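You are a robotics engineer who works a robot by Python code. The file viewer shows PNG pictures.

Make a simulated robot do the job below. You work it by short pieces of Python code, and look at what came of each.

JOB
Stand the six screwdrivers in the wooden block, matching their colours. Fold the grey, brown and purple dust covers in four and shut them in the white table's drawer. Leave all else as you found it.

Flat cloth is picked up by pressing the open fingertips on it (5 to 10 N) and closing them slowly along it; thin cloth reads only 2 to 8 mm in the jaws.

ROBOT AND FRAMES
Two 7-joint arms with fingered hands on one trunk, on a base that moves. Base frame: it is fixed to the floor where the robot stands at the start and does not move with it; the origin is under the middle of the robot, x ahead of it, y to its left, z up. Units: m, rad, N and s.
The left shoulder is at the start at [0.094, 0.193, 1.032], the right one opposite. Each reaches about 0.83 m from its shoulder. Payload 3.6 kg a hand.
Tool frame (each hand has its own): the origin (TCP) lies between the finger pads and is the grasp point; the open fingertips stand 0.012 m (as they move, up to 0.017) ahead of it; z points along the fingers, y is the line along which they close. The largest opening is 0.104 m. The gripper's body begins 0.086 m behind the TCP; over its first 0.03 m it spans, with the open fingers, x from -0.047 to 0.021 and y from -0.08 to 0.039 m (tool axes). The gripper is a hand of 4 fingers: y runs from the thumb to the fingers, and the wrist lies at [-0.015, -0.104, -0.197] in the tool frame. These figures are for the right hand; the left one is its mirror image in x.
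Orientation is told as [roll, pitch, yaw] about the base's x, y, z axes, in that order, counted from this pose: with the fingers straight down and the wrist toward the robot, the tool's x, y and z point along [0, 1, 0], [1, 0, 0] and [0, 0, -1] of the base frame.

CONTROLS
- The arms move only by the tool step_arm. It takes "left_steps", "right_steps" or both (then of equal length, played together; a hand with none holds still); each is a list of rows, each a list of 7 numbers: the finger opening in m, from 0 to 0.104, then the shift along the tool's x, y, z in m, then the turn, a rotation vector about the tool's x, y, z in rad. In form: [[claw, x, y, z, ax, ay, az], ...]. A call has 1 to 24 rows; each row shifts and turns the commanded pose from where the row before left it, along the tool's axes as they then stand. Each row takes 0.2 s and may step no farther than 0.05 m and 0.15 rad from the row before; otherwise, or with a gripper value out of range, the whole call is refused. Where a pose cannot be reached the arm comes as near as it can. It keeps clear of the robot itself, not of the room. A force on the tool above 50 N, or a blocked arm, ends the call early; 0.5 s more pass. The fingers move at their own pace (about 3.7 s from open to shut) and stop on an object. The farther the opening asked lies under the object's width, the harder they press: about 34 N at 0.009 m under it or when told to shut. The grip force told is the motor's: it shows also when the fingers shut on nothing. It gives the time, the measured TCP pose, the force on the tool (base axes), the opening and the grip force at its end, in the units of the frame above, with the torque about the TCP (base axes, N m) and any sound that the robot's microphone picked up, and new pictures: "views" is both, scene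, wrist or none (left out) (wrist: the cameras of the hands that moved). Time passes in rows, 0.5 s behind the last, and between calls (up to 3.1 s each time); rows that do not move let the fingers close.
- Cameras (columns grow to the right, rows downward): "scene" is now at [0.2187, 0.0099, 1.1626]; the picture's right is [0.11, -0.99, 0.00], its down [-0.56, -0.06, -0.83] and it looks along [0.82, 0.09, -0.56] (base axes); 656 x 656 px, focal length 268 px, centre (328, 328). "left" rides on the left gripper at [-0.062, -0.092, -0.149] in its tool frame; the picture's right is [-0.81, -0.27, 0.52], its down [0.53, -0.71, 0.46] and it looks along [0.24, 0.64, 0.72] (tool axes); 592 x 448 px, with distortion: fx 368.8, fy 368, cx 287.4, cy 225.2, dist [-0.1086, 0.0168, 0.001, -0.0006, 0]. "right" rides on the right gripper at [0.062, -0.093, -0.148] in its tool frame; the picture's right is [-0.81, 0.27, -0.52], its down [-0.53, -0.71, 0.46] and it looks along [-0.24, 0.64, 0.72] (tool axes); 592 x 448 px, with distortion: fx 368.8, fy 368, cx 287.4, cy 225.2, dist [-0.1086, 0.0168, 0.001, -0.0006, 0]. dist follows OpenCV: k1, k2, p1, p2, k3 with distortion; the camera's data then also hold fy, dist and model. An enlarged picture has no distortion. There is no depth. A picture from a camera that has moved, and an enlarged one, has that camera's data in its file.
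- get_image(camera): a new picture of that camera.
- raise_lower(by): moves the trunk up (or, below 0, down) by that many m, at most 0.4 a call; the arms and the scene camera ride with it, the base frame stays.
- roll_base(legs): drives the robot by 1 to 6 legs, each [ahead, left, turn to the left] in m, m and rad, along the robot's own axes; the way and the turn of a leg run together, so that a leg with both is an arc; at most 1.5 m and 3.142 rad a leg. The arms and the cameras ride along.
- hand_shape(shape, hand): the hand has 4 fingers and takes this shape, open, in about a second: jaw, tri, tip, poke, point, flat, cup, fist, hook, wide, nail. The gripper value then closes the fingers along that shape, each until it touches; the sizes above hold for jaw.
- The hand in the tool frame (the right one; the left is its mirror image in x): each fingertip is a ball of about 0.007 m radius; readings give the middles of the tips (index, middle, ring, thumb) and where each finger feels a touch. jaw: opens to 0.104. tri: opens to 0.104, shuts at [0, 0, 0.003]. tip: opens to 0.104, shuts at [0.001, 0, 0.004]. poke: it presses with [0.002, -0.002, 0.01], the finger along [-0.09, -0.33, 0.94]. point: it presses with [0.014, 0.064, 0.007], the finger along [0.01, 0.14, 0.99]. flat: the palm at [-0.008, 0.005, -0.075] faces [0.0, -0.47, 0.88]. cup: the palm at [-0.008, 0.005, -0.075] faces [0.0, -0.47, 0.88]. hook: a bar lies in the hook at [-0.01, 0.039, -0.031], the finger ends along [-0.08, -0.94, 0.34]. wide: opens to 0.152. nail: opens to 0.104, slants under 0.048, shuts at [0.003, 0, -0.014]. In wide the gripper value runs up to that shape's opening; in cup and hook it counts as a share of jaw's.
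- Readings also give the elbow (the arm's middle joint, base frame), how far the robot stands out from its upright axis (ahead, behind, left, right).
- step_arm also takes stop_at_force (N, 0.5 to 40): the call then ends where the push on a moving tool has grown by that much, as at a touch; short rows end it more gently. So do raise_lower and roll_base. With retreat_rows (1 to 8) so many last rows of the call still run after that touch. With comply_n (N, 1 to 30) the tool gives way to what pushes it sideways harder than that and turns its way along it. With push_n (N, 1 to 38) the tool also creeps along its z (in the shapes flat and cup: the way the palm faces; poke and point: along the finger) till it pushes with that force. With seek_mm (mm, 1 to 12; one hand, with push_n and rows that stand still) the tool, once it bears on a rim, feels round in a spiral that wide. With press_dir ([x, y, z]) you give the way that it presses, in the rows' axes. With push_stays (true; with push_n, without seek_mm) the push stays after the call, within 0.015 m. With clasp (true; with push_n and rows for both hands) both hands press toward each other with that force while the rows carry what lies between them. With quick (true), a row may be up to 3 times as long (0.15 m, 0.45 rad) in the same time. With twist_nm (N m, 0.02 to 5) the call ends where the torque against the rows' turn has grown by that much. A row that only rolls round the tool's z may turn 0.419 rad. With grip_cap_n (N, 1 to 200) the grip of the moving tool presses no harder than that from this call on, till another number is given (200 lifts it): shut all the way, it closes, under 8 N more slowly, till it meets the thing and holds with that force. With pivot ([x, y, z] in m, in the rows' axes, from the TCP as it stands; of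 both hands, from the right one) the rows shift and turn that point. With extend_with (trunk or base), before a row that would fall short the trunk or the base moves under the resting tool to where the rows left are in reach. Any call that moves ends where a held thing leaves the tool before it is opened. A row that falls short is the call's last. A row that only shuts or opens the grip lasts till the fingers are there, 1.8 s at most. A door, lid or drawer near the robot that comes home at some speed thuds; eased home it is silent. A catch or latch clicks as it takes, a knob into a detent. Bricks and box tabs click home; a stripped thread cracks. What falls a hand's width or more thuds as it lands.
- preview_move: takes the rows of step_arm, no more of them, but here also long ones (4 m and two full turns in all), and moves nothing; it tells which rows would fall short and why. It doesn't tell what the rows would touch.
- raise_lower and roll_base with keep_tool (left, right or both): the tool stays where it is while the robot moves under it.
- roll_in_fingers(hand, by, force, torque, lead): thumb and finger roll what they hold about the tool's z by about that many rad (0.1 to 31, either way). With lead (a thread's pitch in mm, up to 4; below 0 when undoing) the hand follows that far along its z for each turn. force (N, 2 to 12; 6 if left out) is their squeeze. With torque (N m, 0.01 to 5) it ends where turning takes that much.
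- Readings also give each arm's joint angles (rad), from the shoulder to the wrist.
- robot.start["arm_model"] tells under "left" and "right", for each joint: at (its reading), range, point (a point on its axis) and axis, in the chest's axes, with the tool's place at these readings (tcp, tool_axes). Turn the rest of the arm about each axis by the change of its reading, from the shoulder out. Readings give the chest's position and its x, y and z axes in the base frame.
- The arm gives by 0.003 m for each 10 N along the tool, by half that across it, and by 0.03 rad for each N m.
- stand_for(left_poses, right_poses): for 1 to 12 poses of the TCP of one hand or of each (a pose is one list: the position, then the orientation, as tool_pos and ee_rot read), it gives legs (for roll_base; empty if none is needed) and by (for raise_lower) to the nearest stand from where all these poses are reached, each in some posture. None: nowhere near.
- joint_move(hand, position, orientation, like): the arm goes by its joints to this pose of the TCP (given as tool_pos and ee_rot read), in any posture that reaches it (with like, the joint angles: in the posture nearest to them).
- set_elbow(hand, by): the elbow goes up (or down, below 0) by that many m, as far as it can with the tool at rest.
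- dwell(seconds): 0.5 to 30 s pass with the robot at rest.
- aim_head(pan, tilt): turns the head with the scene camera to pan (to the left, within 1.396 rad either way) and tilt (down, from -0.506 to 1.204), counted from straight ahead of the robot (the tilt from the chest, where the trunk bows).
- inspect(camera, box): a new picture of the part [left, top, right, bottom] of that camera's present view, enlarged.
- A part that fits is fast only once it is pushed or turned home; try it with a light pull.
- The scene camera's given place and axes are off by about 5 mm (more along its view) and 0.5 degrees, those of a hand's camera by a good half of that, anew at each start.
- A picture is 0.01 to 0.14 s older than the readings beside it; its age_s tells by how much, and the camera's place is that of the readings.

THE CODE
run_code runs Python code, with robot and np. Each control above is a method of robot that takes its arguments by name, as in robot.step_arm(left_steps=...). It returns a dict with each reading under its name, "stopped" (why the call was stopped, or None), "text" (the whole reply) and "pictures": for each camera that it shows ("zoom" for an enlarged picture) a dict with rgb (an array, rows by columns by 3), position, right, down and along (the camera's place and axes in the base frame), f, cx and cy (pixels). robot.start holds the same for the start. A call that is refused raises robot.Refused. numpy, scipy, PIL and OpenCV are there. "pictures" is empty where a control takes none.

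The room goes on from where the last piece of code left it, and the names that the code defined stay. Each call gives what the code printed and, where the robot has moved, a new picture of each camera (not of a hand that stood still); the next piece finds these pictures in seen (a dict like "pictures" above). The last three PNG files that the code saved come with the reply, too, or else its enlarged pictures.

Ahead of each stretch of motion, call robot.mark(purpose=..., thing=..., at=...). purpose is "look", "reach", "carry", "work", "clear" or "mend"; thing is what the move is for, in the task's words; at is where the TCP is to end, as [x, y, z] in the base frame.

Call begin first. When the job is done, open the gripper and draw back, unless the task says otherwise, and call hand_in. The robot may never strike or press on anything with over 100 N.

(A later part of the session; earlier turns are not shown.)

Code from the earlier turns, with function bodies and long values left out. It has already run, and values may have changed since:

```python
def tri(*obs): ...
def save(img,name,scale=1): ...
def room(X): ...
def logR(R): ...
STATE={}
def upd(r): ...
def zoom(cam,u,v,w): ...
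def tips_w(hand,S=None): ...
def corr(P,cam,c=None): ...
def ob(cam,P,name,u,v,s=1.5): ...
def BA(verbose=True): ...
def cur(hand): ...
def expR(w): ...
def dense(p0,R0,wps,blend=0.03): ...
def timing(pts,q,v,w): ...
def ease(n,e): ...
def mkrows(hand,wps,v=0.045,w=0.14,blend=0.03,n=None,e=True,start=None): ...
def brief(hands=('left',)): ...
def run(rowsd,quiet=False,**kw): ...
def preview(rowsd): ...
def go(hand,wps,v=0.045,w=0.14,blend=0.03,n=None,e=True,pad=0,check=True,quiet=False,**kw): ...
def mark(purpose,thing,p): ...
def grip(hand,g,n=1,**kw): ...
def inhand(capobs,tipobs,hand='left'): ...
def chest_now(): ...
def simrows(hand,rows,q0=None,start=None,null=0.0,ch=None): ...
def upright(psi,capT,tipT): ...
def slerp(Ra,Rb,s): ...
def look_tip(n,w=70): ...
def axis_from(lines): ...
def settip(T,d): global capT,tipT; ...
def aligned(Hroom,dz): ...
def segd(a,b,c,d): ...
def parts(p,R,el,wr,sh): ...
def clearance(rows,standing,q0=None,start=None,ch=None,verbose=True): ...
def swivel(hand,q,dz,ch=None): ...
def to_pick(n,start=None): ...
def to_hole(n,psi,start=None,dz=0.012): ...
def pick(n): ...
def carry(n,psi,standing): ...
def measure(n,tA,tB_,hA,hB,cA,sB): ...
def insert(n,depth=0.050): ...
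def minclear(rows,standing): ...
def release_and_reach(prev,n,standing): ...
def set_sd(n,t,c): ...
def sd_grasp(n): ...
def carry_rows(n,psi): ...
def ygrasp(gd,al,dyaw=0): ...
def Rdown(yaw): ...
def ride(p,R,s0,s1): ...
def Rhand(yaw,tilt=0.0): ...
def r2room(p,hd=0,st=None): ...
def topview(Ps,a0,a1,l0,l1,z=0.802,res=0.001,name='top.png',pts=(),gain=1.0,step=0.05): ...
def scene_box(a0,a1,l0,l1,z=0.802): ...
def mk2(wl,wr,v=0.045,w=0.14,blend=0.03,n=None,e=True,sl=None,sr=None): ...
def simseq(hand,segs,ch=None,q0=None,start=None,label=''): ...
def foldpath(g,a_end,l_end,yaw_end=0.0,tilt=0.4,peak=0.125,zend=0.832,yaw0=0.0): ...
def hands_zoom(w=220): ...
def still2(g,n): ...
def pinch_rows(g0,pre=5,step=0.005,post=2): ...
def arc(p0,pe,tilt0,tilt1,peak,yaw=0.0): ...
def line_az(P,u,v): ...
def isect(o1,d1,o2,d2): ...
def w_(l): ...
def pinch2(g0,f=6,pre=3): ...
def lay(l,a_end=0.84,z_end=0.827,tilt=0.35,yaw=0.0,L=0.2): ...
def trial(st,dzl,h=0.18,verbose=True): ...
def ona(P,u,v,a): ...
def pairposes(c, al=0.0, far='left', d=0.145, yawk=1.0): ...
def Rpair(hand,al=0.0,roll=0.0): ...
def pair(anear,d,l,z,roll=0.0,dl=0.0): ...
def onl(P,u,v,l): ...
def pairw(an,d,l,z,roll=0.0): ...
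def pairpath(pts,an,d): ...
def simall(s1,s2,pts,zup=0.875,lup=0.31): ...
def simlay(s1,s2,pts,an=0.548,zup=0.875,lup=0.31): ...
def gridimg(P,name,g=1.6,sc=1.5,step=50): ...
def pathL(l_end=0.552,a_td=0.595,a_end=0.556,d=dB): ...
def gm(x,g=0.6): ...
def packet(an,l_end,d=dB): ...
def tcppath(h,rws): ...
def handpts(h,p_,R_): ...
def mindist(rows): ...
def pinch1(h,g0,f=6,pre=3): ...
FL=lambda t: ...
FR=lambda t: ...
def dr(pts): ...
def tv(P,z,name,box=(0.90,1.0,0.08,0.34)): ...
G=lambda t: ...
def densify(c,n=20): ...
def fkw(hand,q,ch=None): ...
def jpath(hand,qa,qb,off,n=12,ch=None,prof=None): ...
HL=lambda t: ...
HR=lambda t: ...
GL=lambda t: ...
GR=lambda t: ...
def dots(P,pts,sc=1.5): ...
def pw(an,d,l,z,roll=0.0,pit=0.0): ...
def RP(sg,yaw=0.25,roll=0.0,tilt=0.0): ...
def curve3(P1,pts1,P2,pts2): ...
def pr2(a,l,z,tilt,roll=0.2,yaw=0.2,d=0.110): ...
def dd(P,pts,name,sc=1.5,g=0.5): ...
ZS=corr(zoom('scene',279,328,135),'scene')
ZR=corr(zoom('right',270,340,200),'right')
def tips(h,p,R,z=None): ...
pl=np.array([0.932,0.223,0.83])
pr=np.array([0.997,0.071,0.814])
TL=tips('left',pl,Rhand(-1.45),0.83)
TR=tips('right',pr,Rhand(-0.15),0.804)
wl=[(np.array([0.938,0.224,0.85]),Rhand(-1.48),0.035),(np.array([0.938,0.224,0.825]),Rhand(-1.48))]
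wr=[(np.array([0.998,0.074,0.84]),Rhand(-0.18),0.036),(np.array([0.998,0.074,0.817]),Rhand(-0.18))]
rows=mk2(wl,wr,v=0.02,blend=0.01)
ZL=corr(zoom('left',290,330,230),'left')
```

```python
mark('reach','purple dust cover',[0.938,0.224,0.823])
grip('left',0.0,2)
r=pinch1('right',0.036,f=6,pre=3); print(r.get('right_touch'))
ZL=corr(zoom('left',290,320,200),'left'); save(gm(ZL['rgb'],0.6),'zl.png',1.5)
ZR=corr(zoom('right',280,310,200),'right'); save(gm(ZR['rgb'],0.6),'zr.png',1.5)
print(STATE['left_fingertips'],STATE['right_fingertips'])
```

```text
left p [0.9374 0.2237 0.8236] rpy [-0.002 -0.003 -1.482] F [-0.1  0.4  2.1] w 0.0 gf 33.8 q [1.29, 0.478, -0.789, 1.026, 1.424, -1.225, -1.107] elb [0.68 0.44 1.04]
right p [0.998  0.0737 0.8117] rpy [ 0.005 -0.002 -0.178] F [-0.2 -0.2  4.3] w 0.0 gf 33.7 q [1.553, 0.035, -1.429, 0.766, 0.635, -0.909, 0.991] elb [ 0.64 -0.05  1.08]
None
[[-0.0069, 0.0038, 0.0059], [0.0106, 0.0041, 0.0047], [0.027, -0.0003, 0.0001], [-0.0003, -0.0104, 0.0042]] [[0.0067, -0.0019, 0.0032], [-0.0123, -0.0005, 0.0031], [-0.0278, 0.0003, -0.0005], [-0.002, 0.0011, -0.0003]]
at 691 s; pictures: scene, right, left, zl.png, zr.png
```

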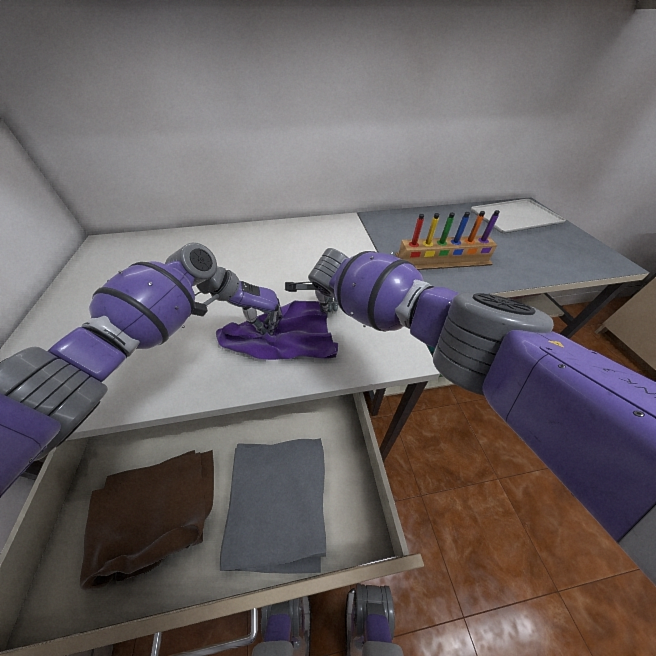

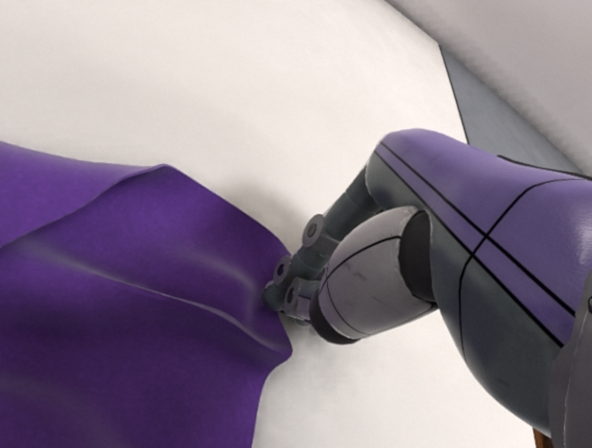

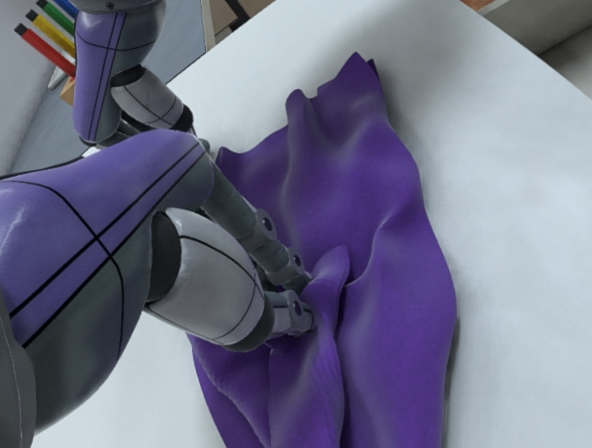

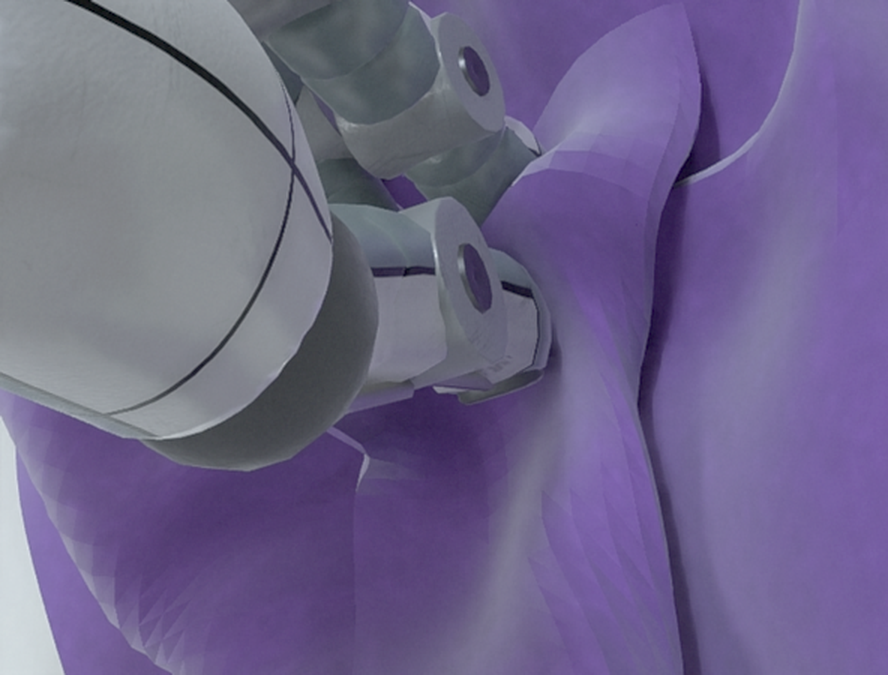

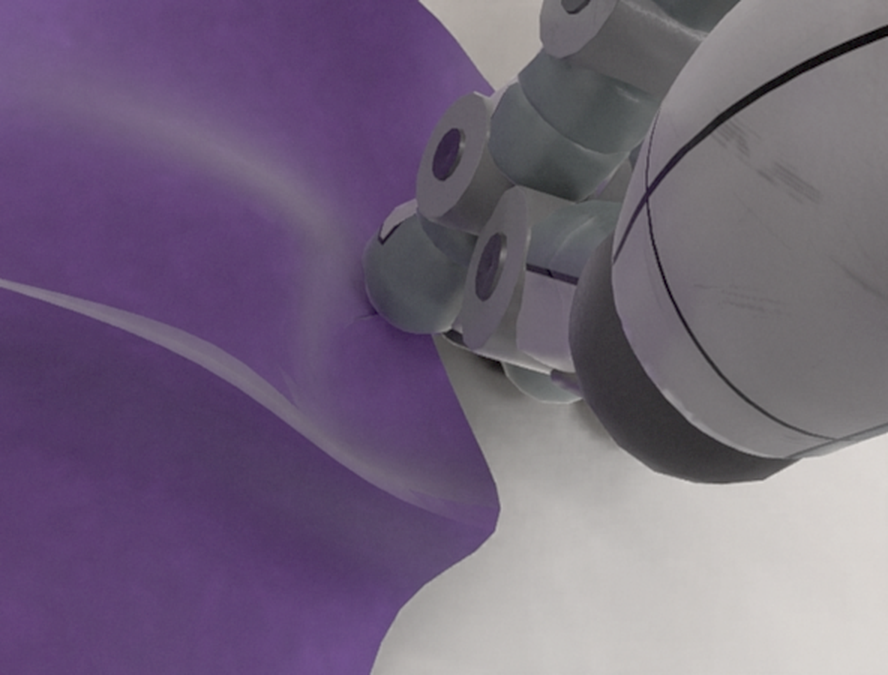

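```python
mark('mend','purple dust cover',[0.975,0.075,0.85])
wl=[(np.array([0.94,0.226,0.85]),Rhand(-1.45),0.0),(np.array([0.945,0.245,0.875]),Rhand(-1.3),0.0)]
wr=[(np.array([0.998,0.074,0.83]),Rhand(-0.18,0.02),0.0),(np.array([0.985,0.075,0.855]),Rhand(-0.18,0.06),0.042)]
rows=mk2(wl,wr,v=0.02,blend=0.01); 
for h in rows: rows[h]+=[[rows[h][-1][0],0,0,0,0,0,0]]
r=run(rows)
ZL=corr(zoom('left',300,320,260),'left'); save(gm(ZL['rgb'],0.6),'zl.png',1.5)
ZR=corr(zoom('right',230,320,260),'right'); save(gm(ZR['rgb'],0.6),'zr.png',1.5)
ZS=corr(zoom('scene',279,320,135),'scene'); save(gm(ZS['rgb'],0.6),'zs.png',1.5)
```

```text
left p [0.9446 0.2453 0.8739] rpy [ 0.   0.  -1.3] F [ 0.2  0.8 -0.8] w 0.0 gf 34.0 q [1.286, 0.592, -0.749, 1.237, 1.367, -1.225, -0.815] elb [0.67 0.48 1.06]
right p [0.985  0.075  0.8529] rpy [-0.002 -0.058 -0.178] F [ 0.7  0.1 -0.5] w 0.0402 gf 0.1 q [1.576, 0.161, -1.424, 1.077, 0.548, -1.061, 1.117] elb [ 0.64 -0.09  1.09]
at 693 s; pictures: scene, right, left, zl.png, zr.png, zs.png
```

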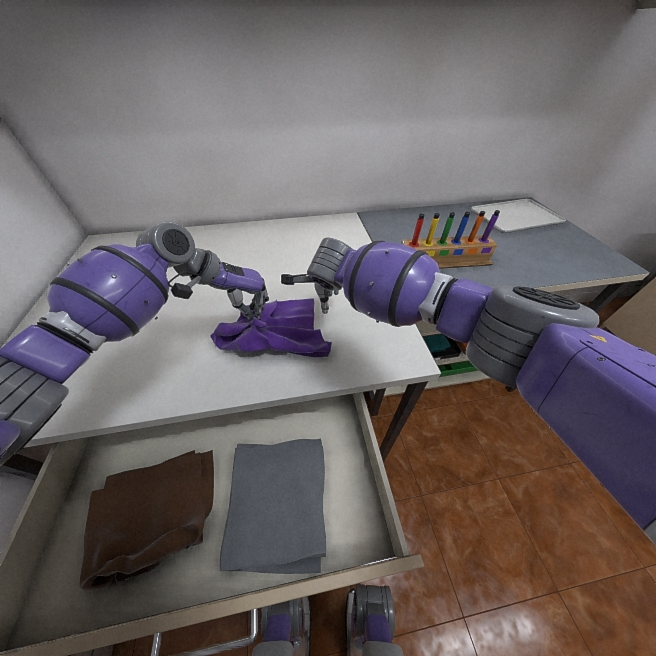

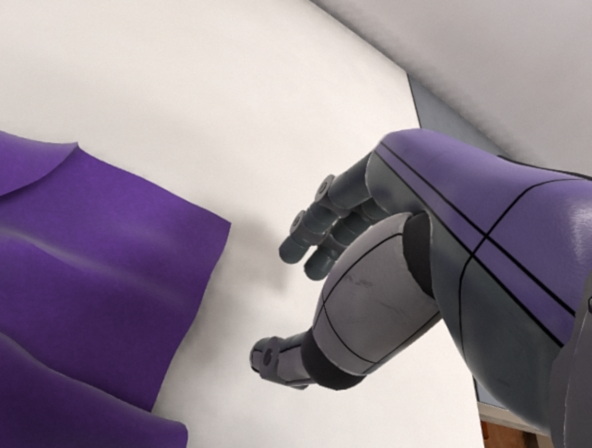

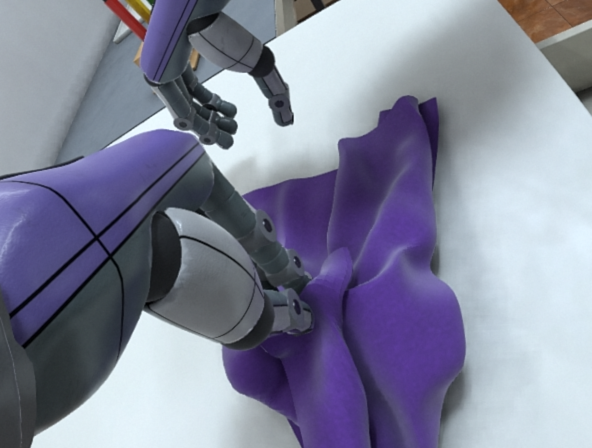

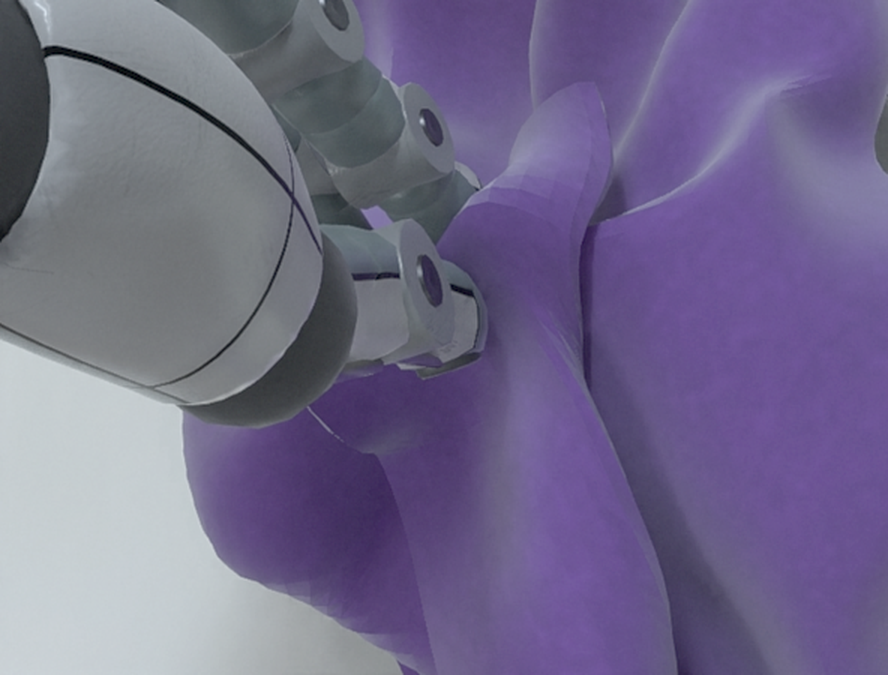

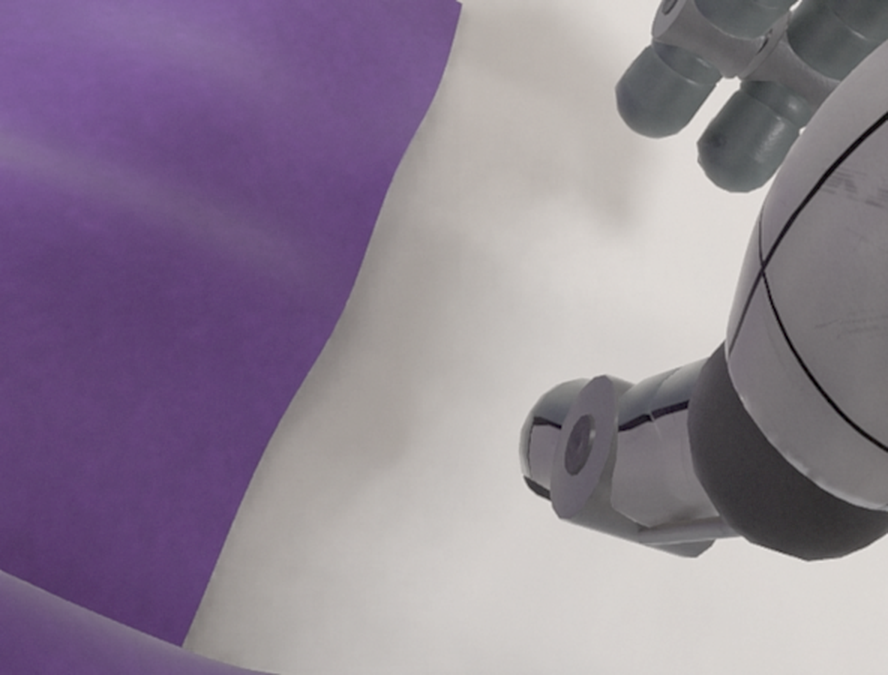

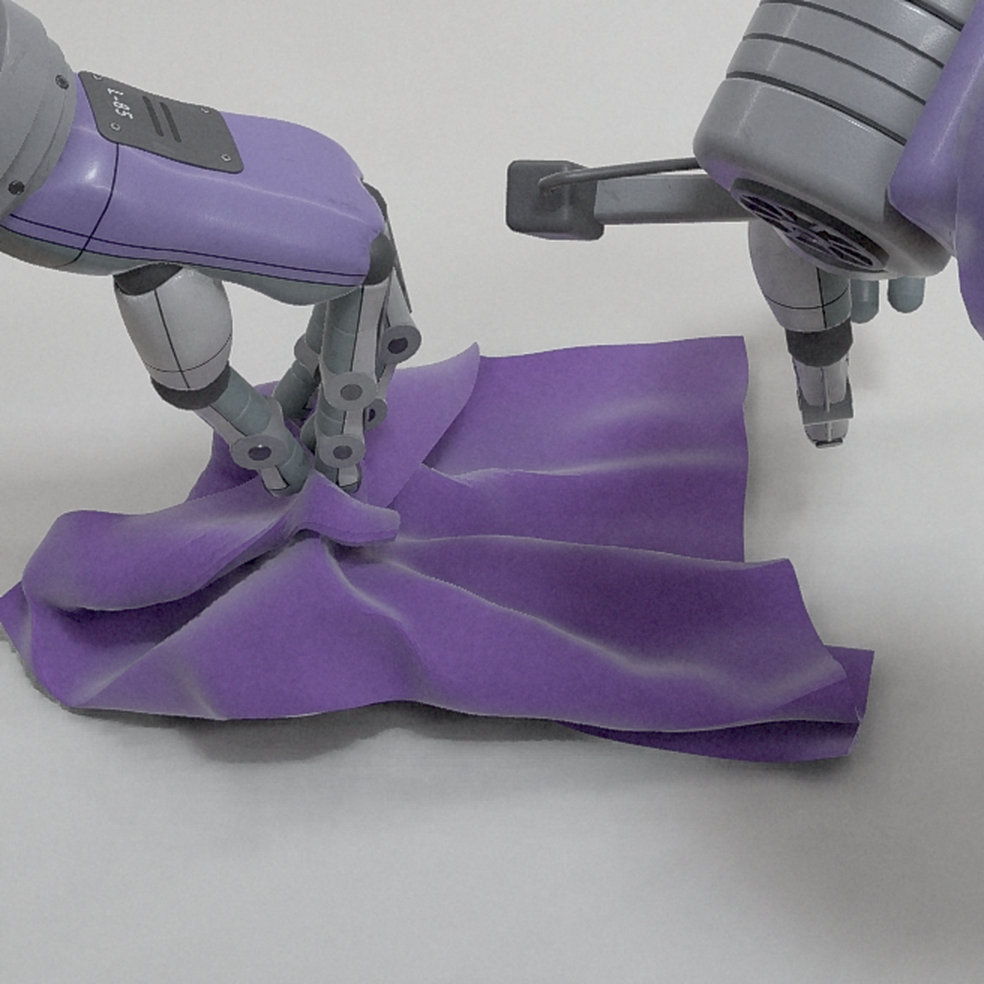

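```python
PR=corr(robot.get_image(camera='right')['pictures']['right'],'right')
X,e=tri((ZS,744/1.5,337/1.5),(ZR,462/1.5,4/1.5)); print(room(X),e)
for yaw in (0.0,0.2,0.35):
    pr=np.array([0.995,0.118,0.815])
    wr=[(pr+[0,0,0.02],Rhand(yaw,0.06),0.042),(pr,Rhand(yaw,0.06))]
    wl=[(cur('left')[0]+[0,0,0.0005],cur('left')[1])]
    rows=mk2(wl,wr,v=0.02); print(yaw,mindist(rows))
TR=tips('right',pr,Rhand(0.2,0.06),0.804)
topview([ZS,PR],0.90,1.1,0.02,0.22,z=0.804,res=0.0003,name='t3.png',pts=TR,gain=1.5,step=0.02)
```

```text
[1.0602 0.0949 0.7951] [0.0004, 0.0004]
0.0 [0.102, 0.094, 0.085, 0.078, 0.075]
0.2 [0.106, 0.104, 0.101, 0.095, 0.092]
0.35 [0.108, 0.11, 0.112, 0.11, 0.108, 0.106]
at 693 s; pictures: t3.png
```

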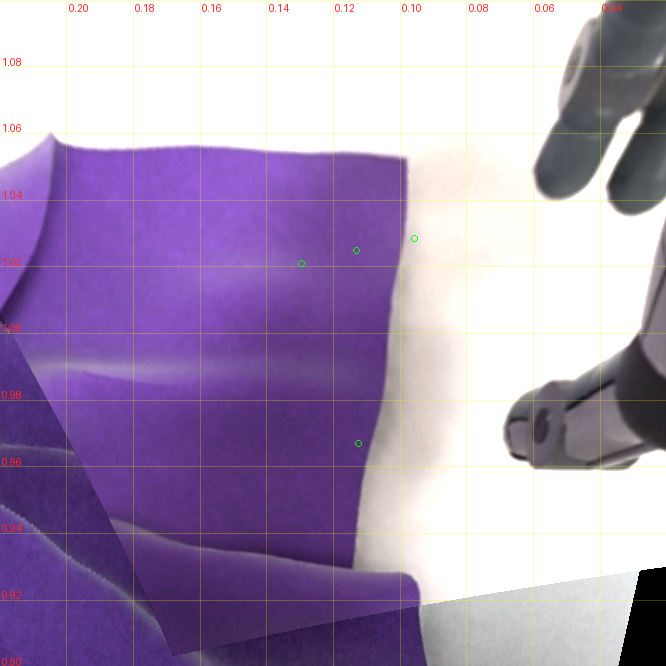

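```python
pr=np.array([1.012,0.132,0.816])
mark('reach','purple dust cover',pr)
wr=[(pr+[-0.003,-0.006,0.025],Rhand(0.1,0.07),0.042),(pr,Rhand(0.1,0.07))]
wl=[(cur('left')[0]+[0,0,0.0005],cur('left')[1])]
print(mindist(mk2(wl,wr,v=0.02)))
go('right',wr,v=0.025,blend=0.015)
r=run({'right':[[0.042,0,0,0,0,0,0]]*4},push_n=7); print(STATE.get('right_touch'))
ZR=corr(zoom('right',280,310,200),'right'); save(gm(ZR['rgb'],0.6),'zr.png',1.2)
```

```text
[0.103, 0.096, 0.09, 0.079, 0.07, 0.066]
right p [1.0118 0.1325 0.8155] rpy [ 0.    -0.068  0.098] F [ 0.1  0.5 -0.1] w 0.041 gf 0.0 q [1.55, -0.077, -1.412, 0.63, 0.709, -0.717, 0.696] elb [ 0.65 -0.02  1.09]
right p [1.0119 0.133  0.8147] rpy [ 0.    -0.063  0.1  ] F [-1.   0.1  7.5] w 0.0417 gf 0.0 q [1.55, -0.091, -1.407, 0.606, 0.719, -0.712, 0.677] elb [ 0.65 -0.01  1.09]
[None, None, [-0.0303, -0.0043, 0.0046], None]
at 695 s; pictures: scene, right, zr.png
```

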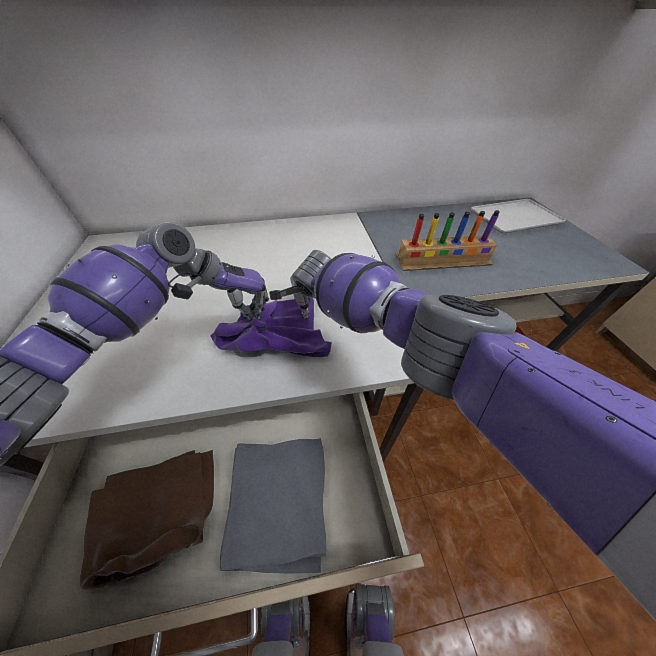

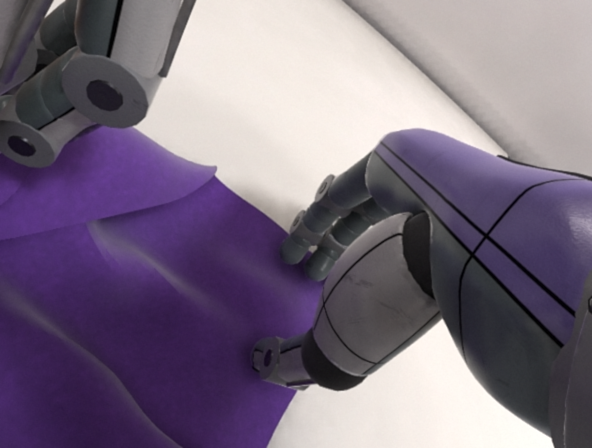

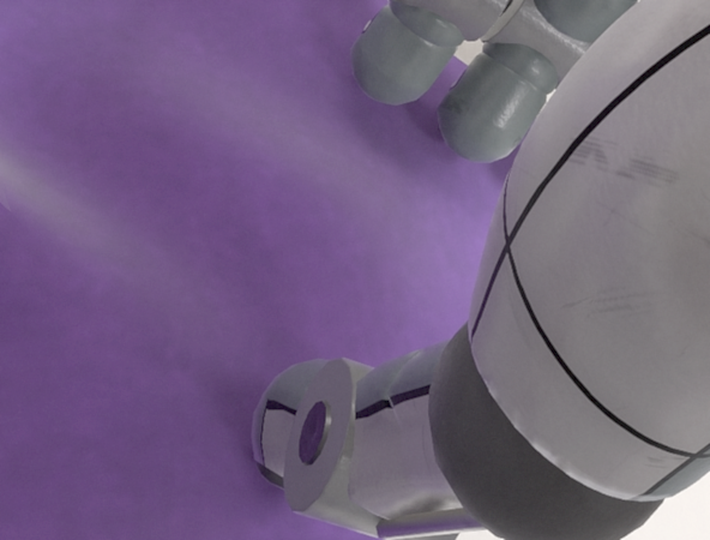

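```python
print(r['text'][:1800])
```

```text
time_s: 695.2
left_tool_pos: [0.9687, -0.1149, 0.8735]
left_ee_rot: [0.0, 0.0, -1.672]
left_wrist_force: [0.2, 0.7, -0.4]
left_mean force: [0.34, 0.6, -0.47]
left_moment: [-0.15, 0.02, -0.01]
left_grip_width: 0.0
left_grip_force: 33.9
left_shape: jaw
left_fingertips: [[-0.0069, 0.0038, 0.0059], [0.0106, 0.0047, 0.0054], [0.027, -0.0003, 0.0001], [0.0007, -0.0104, 0.0039]]
left_joint angles: [1.286, 0.59, -0.75, 1.232, 1.367, -1.225, -0.819]
left_elbow: [0.799, 0.2, 1.055]
right_tool_pos: [0.991, -0.2439, 0.8147]
right_ee_rot: [0.0, -0.063, -0.272]
right_wrist_force: [-0.9, 0.5, 7.5]
right_mean force: [-0.42, 0.54, 6.01]
right_moment: [0.05, 0.28, -0.03]
right_grip_width: 0.0417
right_grip_force: 0.0
right_shape: jaw
right_fingertips: [[0.0062, 0.0275, 0.0039], [-0.0108, 0.0282, 0.0038], [-0.0273, 0.0288, -0.0003], [-0.0001, -0.0293, 0.0016]]
right_joint angles: [1.55, -0.091, -1.407, 0.606, 0.719, -0.712, 0.677]
right_elbow: [0.598, -0.246, 1.086]
right joints allow a turn about the tool's z of: [0.349, -0.175]
trunk travel left (down, up): [-0.443, 0.093]
robot x, y, heading: [0.3758, 0.0464, -0.546]
stands out: [0.74, 0.26, 0.43, 0.26]
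chest position: [0.4131, 0.0266, 1.2214]
chest axes: [[0.7795, -0.4767, -0.4064], [0.5218, 0.8531, 0.0001], [0.3466, -0.2121, 0.9137]]
head pan, tilt: [0.002, 0.85]
stops so far: 2
at 695 s; pictures: none, as the robot has not moved
```

```python
p,R=cur('right'); rv=logR(R.T@Rhand(0.1,0.033))
r=run({'right':[[0.042,0,0,0]+(rv/2).tolist()]*2+[[0.042,0,0,0,0,0,0]]*2},push_n=8)
def cop(h,r):
    F=room(r[h+'_wrist_force']); M=room(r[h+'_moment']); R=cur(h)[1]; Ft=R.T@F; Mt=R.T@M
    return 'F',Ft.round(1),'M',Mt.round(2),'cop x,y',round(-Mt[1]/Ft[2],3),round(Mt[0]/Ft[2],3)
print(cop('right',r))
```

```text
right p [1.0117 0.1326 0.8139] rpy [ 0.007 -0.038  0.101] F [-0.5 -0.3  6.2] w 0.0417 gf 0.1 q [1.557, -0.115, -1.389, 0.548, 0.771, -0.71, 0.611] elb [ 0.65 -0.    1.09]
('F', array([-0.2, -0.3, -6.2]), 'M', array([0.26, 0.  , 0.  ]), 'cop x,y', np.float64(0.0), np.float64(-0.042))
at 696 s; pictures: scene
```

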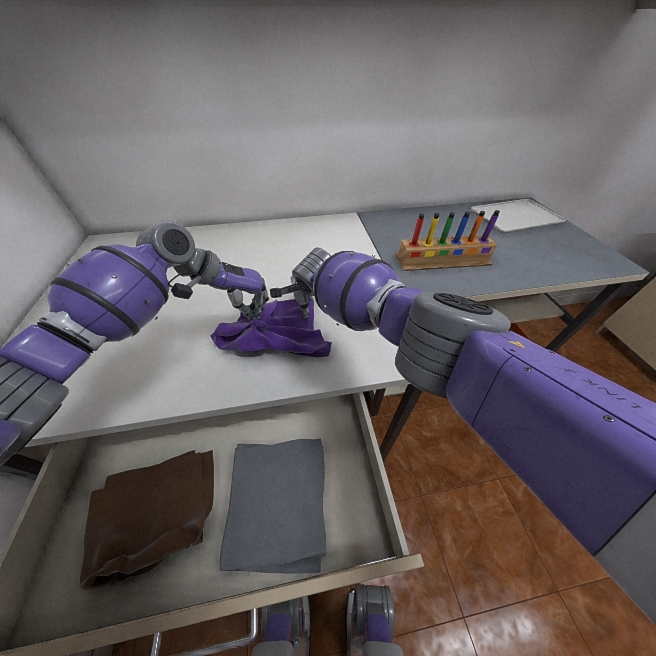

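```python
p,R=cur('right'); rv=logR(R.T@Rhand(0.1,0.0))
r=run({'right':[[0.042,0,0,0]+(rv/2).tolist()]*2+[[0.042,0,0,0,0,0,0]]*2},push_n=8)
print(cop('right',r))
```

```text
right p [1.0131 0.1331 0.8136] rpy [-0.005 -0.004  0.096] F [0.1 0.4 8.1] w 0.0394 gf 0.0 q [1.576, -0.202, -1.358, 0.374, 0.843, -0.7, 0.487] elb [0.65 0.02 1.1 ]
('F', array([ 0.3,  0.1, -8.1]), 'M', array([ 0.27, -0.03,  0.03]), 'cop x,y', np.float64(-0.003), np.float64(-0.034))
at 697 s; pictures: scene
```

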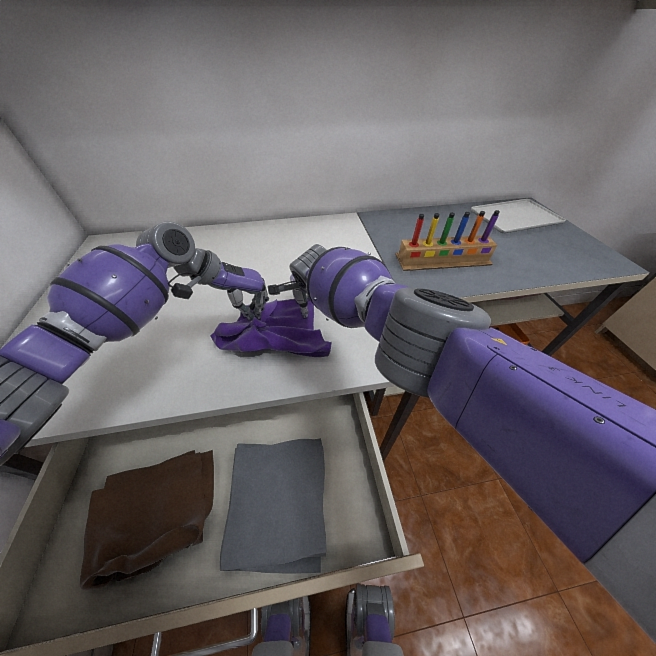

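```python
r=pinch1('right',0.042,f=9,pre=1); print(cop('right',r),STATE['right_fingertips'])
ZR=corr(zoom('right',270,300,200),'right'); save(gm(ZR['rgb'],0.6),'zr.png',1.5)
ZL=corr(zoom('left',290,190,200),'left'); save(gm(ZL['rgb'],0.6),'zl.png',1.5)
```

```text
right p [1.0135 0.1323 0.8134] rpy [-0.007 -0.007  0.098] F [-0.7 -0.7  8.4] w 0.0 gf 34.1 q [1.574, -0.199, -1.36, 0.38, 0.836, -0.7, 0.494] elb [0.65 0.02 1.1 ]
('F', array([-0.7, -0.7, -8.4]), 'M', array([ 0.01, -0.11,  0.06]), 'cop x,y', np.float64(-0.013), np.float64(-0.001)) [[0.0078, 0.0031, 0.0043], [-0.0084, 0.0055, 0.0041], [-0.0277, 0.0005, -0.0002], [0.0003, -0.0096, 0.0031]]
at 700 s; pictures: scene, right, zr.png, zl.png
```

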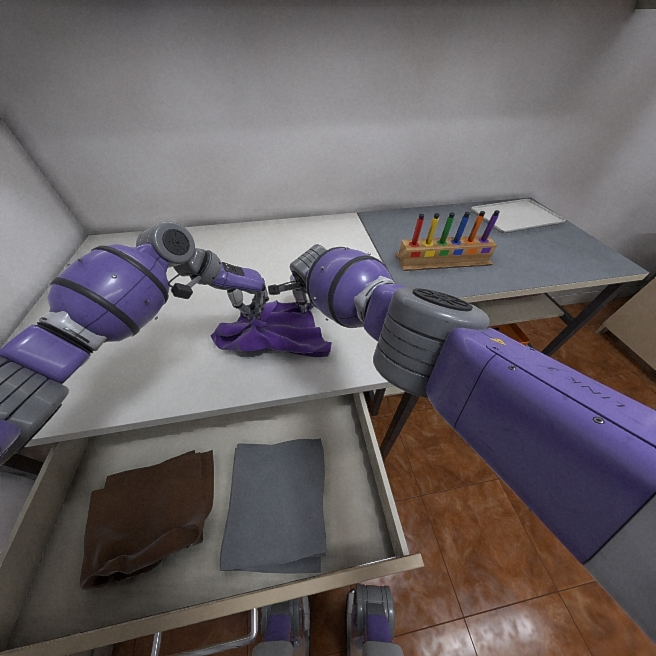

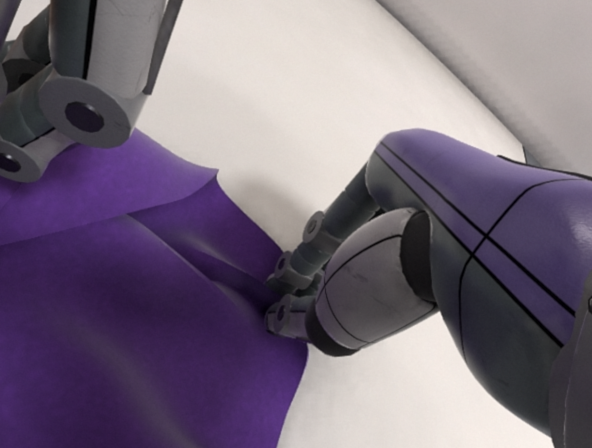

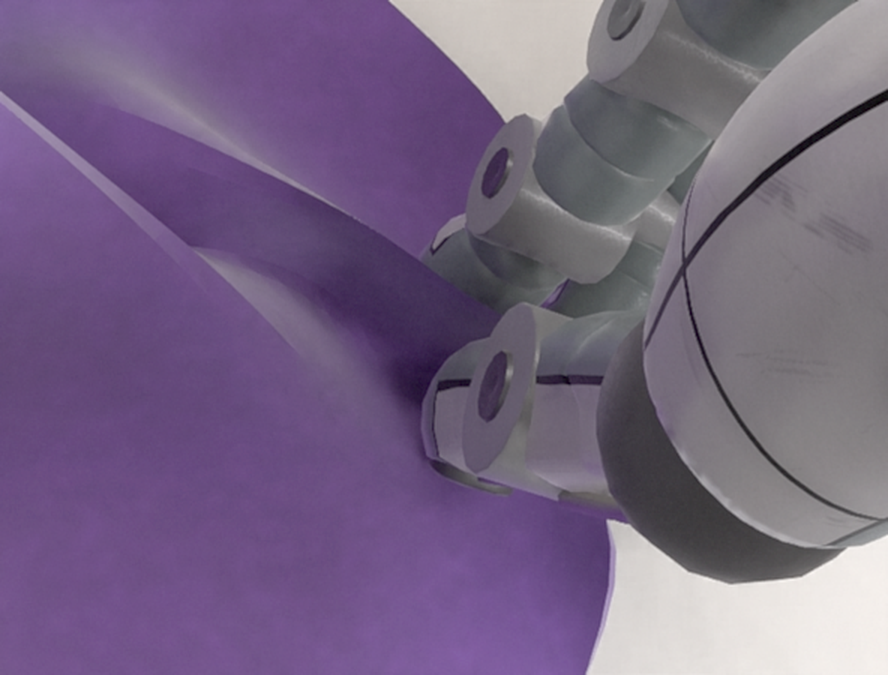

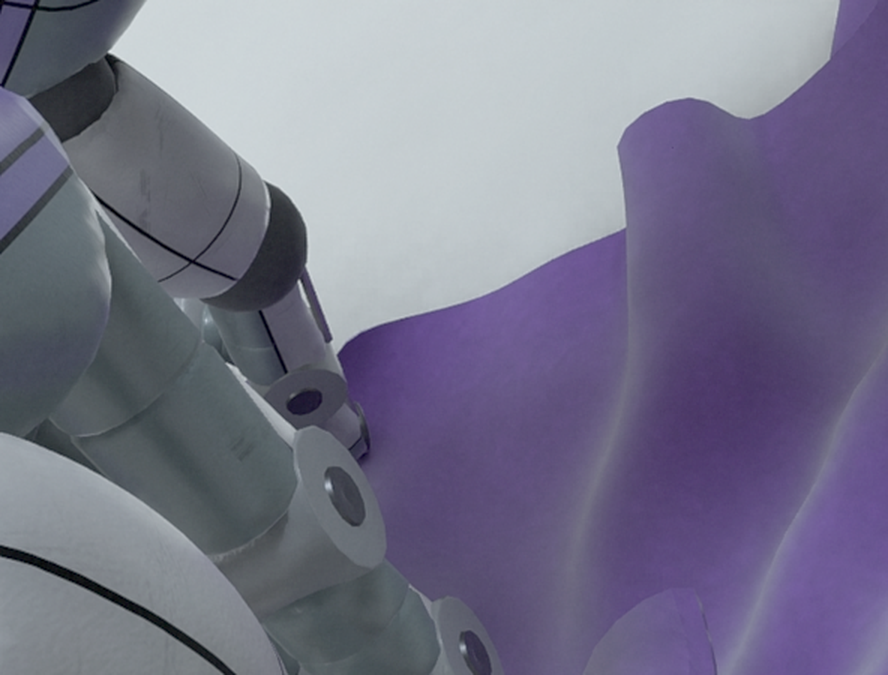

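```python
mark('mend','purple dust cover',[0.98,0.09,0.92])
wl=[(np.array([0.95,0.25,0.925]),Rhand(-1.25),0.0)]
wr=[(np.array([1.008,0.125,0.85]),Rhand(0.1),0.0),(np.array([0.985,0.10,0.91]),Rhand(0.1,0.05),0.0)]
rows=mk2(wl,wr,v=0.03); print(mindist(rows)); r=run(rows)
r=run({'left':[[0.0,0,0,0,0,0,0]]*2},grip_cap_n=2.5); print(STATE['left_fingertips'])
ZS=corr(zoom('scene',279,310,150),'scene'); save(gm(ZS['rgb'],0.6),'zs.png',1.5)
ZR=corr(zoom('right',150,230,320),'right'); save(gm(ZR['rgb'],0.6),'zr.png',1.5)
```

```text
[0.068, 0.087, 0.105, 0.114, 0.118]
left p [0.951  0.2501 0.9248] rpy [-0.005  0.002 -1.248] F [ 0.   0.2 -0.6] w 0.0 gf 34.3 q [1.356, 0.623, -0.731, 1.297, 1.365, -1.299, -0.695] elb [0.68 0.49 1.07]
right p [0.9842 0.0996 0.905 ] rpy [ 0.005 -0.047  0.1  ] F [ 0.5  0.7 -0.4] w 0.0 gf 34.2 q [1.684, 0.211, -1.44, 1.164, 0.784, -0.99, 0.831] elb [ 0.65 -0.11  1.12]
left p [0.951  0.2502 0.9246] rpy [-0.005  0.002 -1.248] F [ 0.1  0.5 -0.6] w 0.0 gf 4.4 q [1.356, 0.623, -0.731, 1.299, 1.363, -1.299, -0.693] elb [0.68 0.49 1.07]
[[-0.0063, 0.003, 0.0049], [0.0108, 0.0032, 0.0053], [0.027, -0.0003, 0.0001], [0.0015, -0.0111, 0.0053]]
at 703 s; pictures: scene, right, left, zs.png, zr.png
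```

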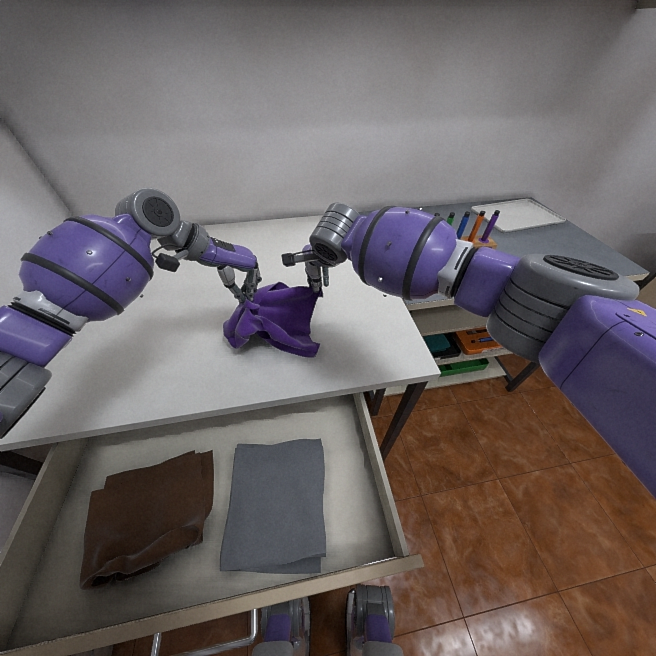

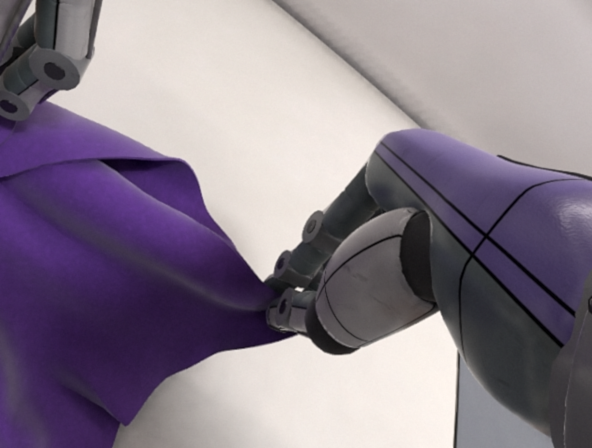

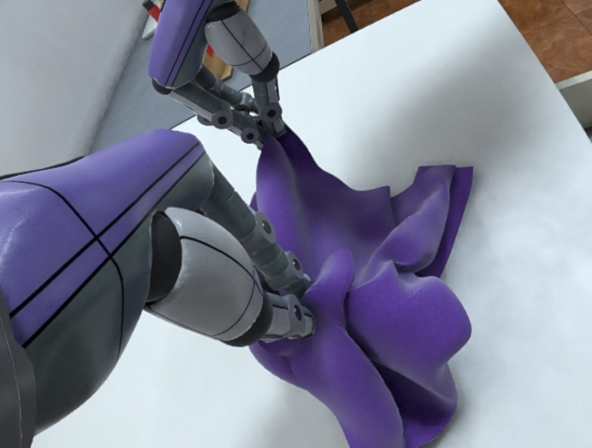

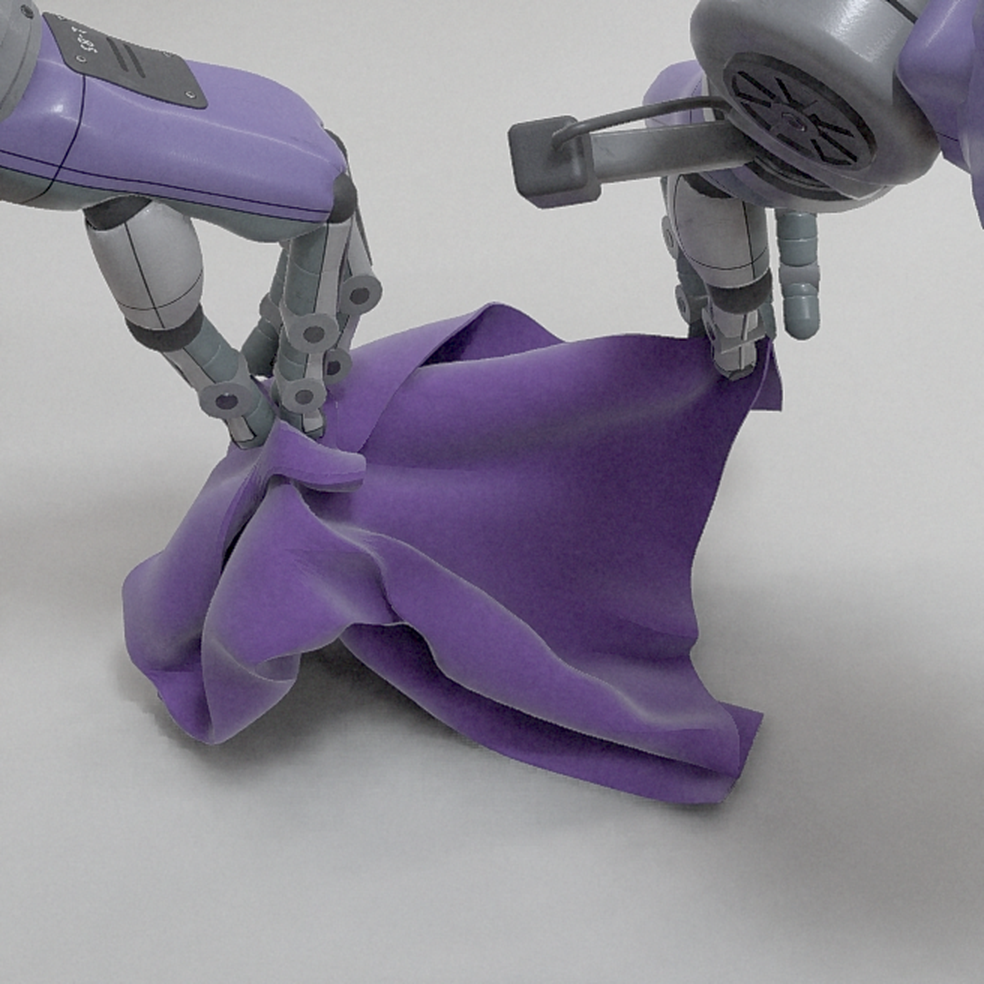

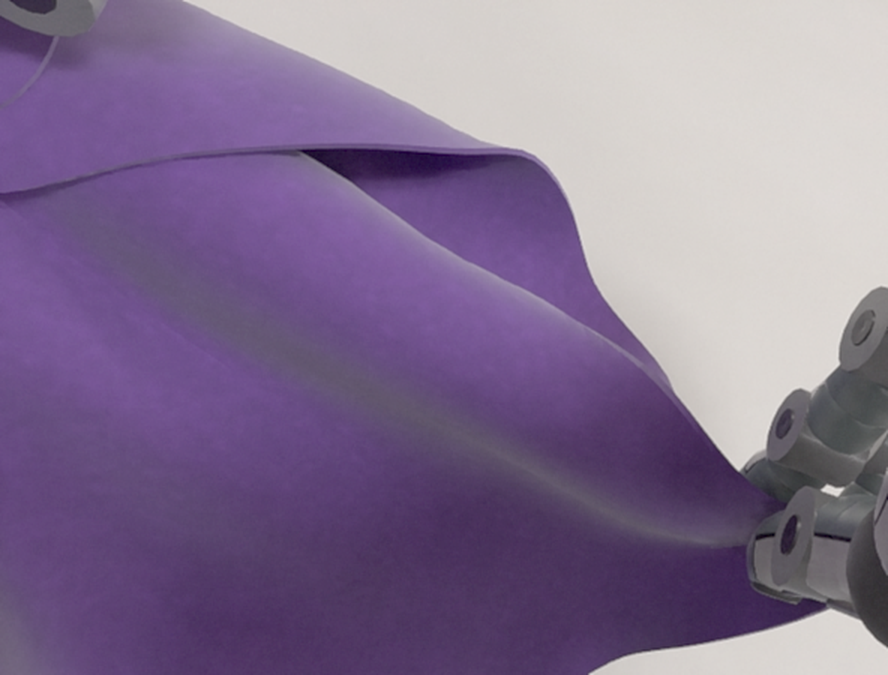

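```python
mark('mend','purple dust cover',[0.985,0.01,0.905])
r=go('right',[(np.array([0.985,0.01,0.905]),Rhand(0.1,0.05),0.0)],v=0.008,stop_at_force=4,e=False)
brief(['left'])
ZS=corr(zoom('scene',290,310,170),'scene'); save(gm(ZS['rgb'],0.6),'zs.png',1.5)
ZL=corr(zoom('left',330,280,300),'left'); save(gm(ZL['rgb'],0.6),'zl.png',1.5)
```

```text
right p [0.9847 0.0105 0.9047] rpy [-0.003 -0.051  0.1  ] F [ 0.1  0.6 -0.5] w 0.0 gf 34.0 q [1.676, 0.398, -1.419, 1.215, 0.869, -0.918, 0.686] elb [ 0.62 -0.16  1.13]
left p [0.9508 0.2501 0.9244] rpy [-0.005  0.004 -1.246] F [ 0.1  0.5 -0.4] w 0.0 gf 2.8 q [1.354, 0.621, -0.733, 1.295, 1.363, -1.297, -0.695] elb [0.68 0.49 1.07]
at 707 s; pictures: scene, right, zs.png, zl.png
```

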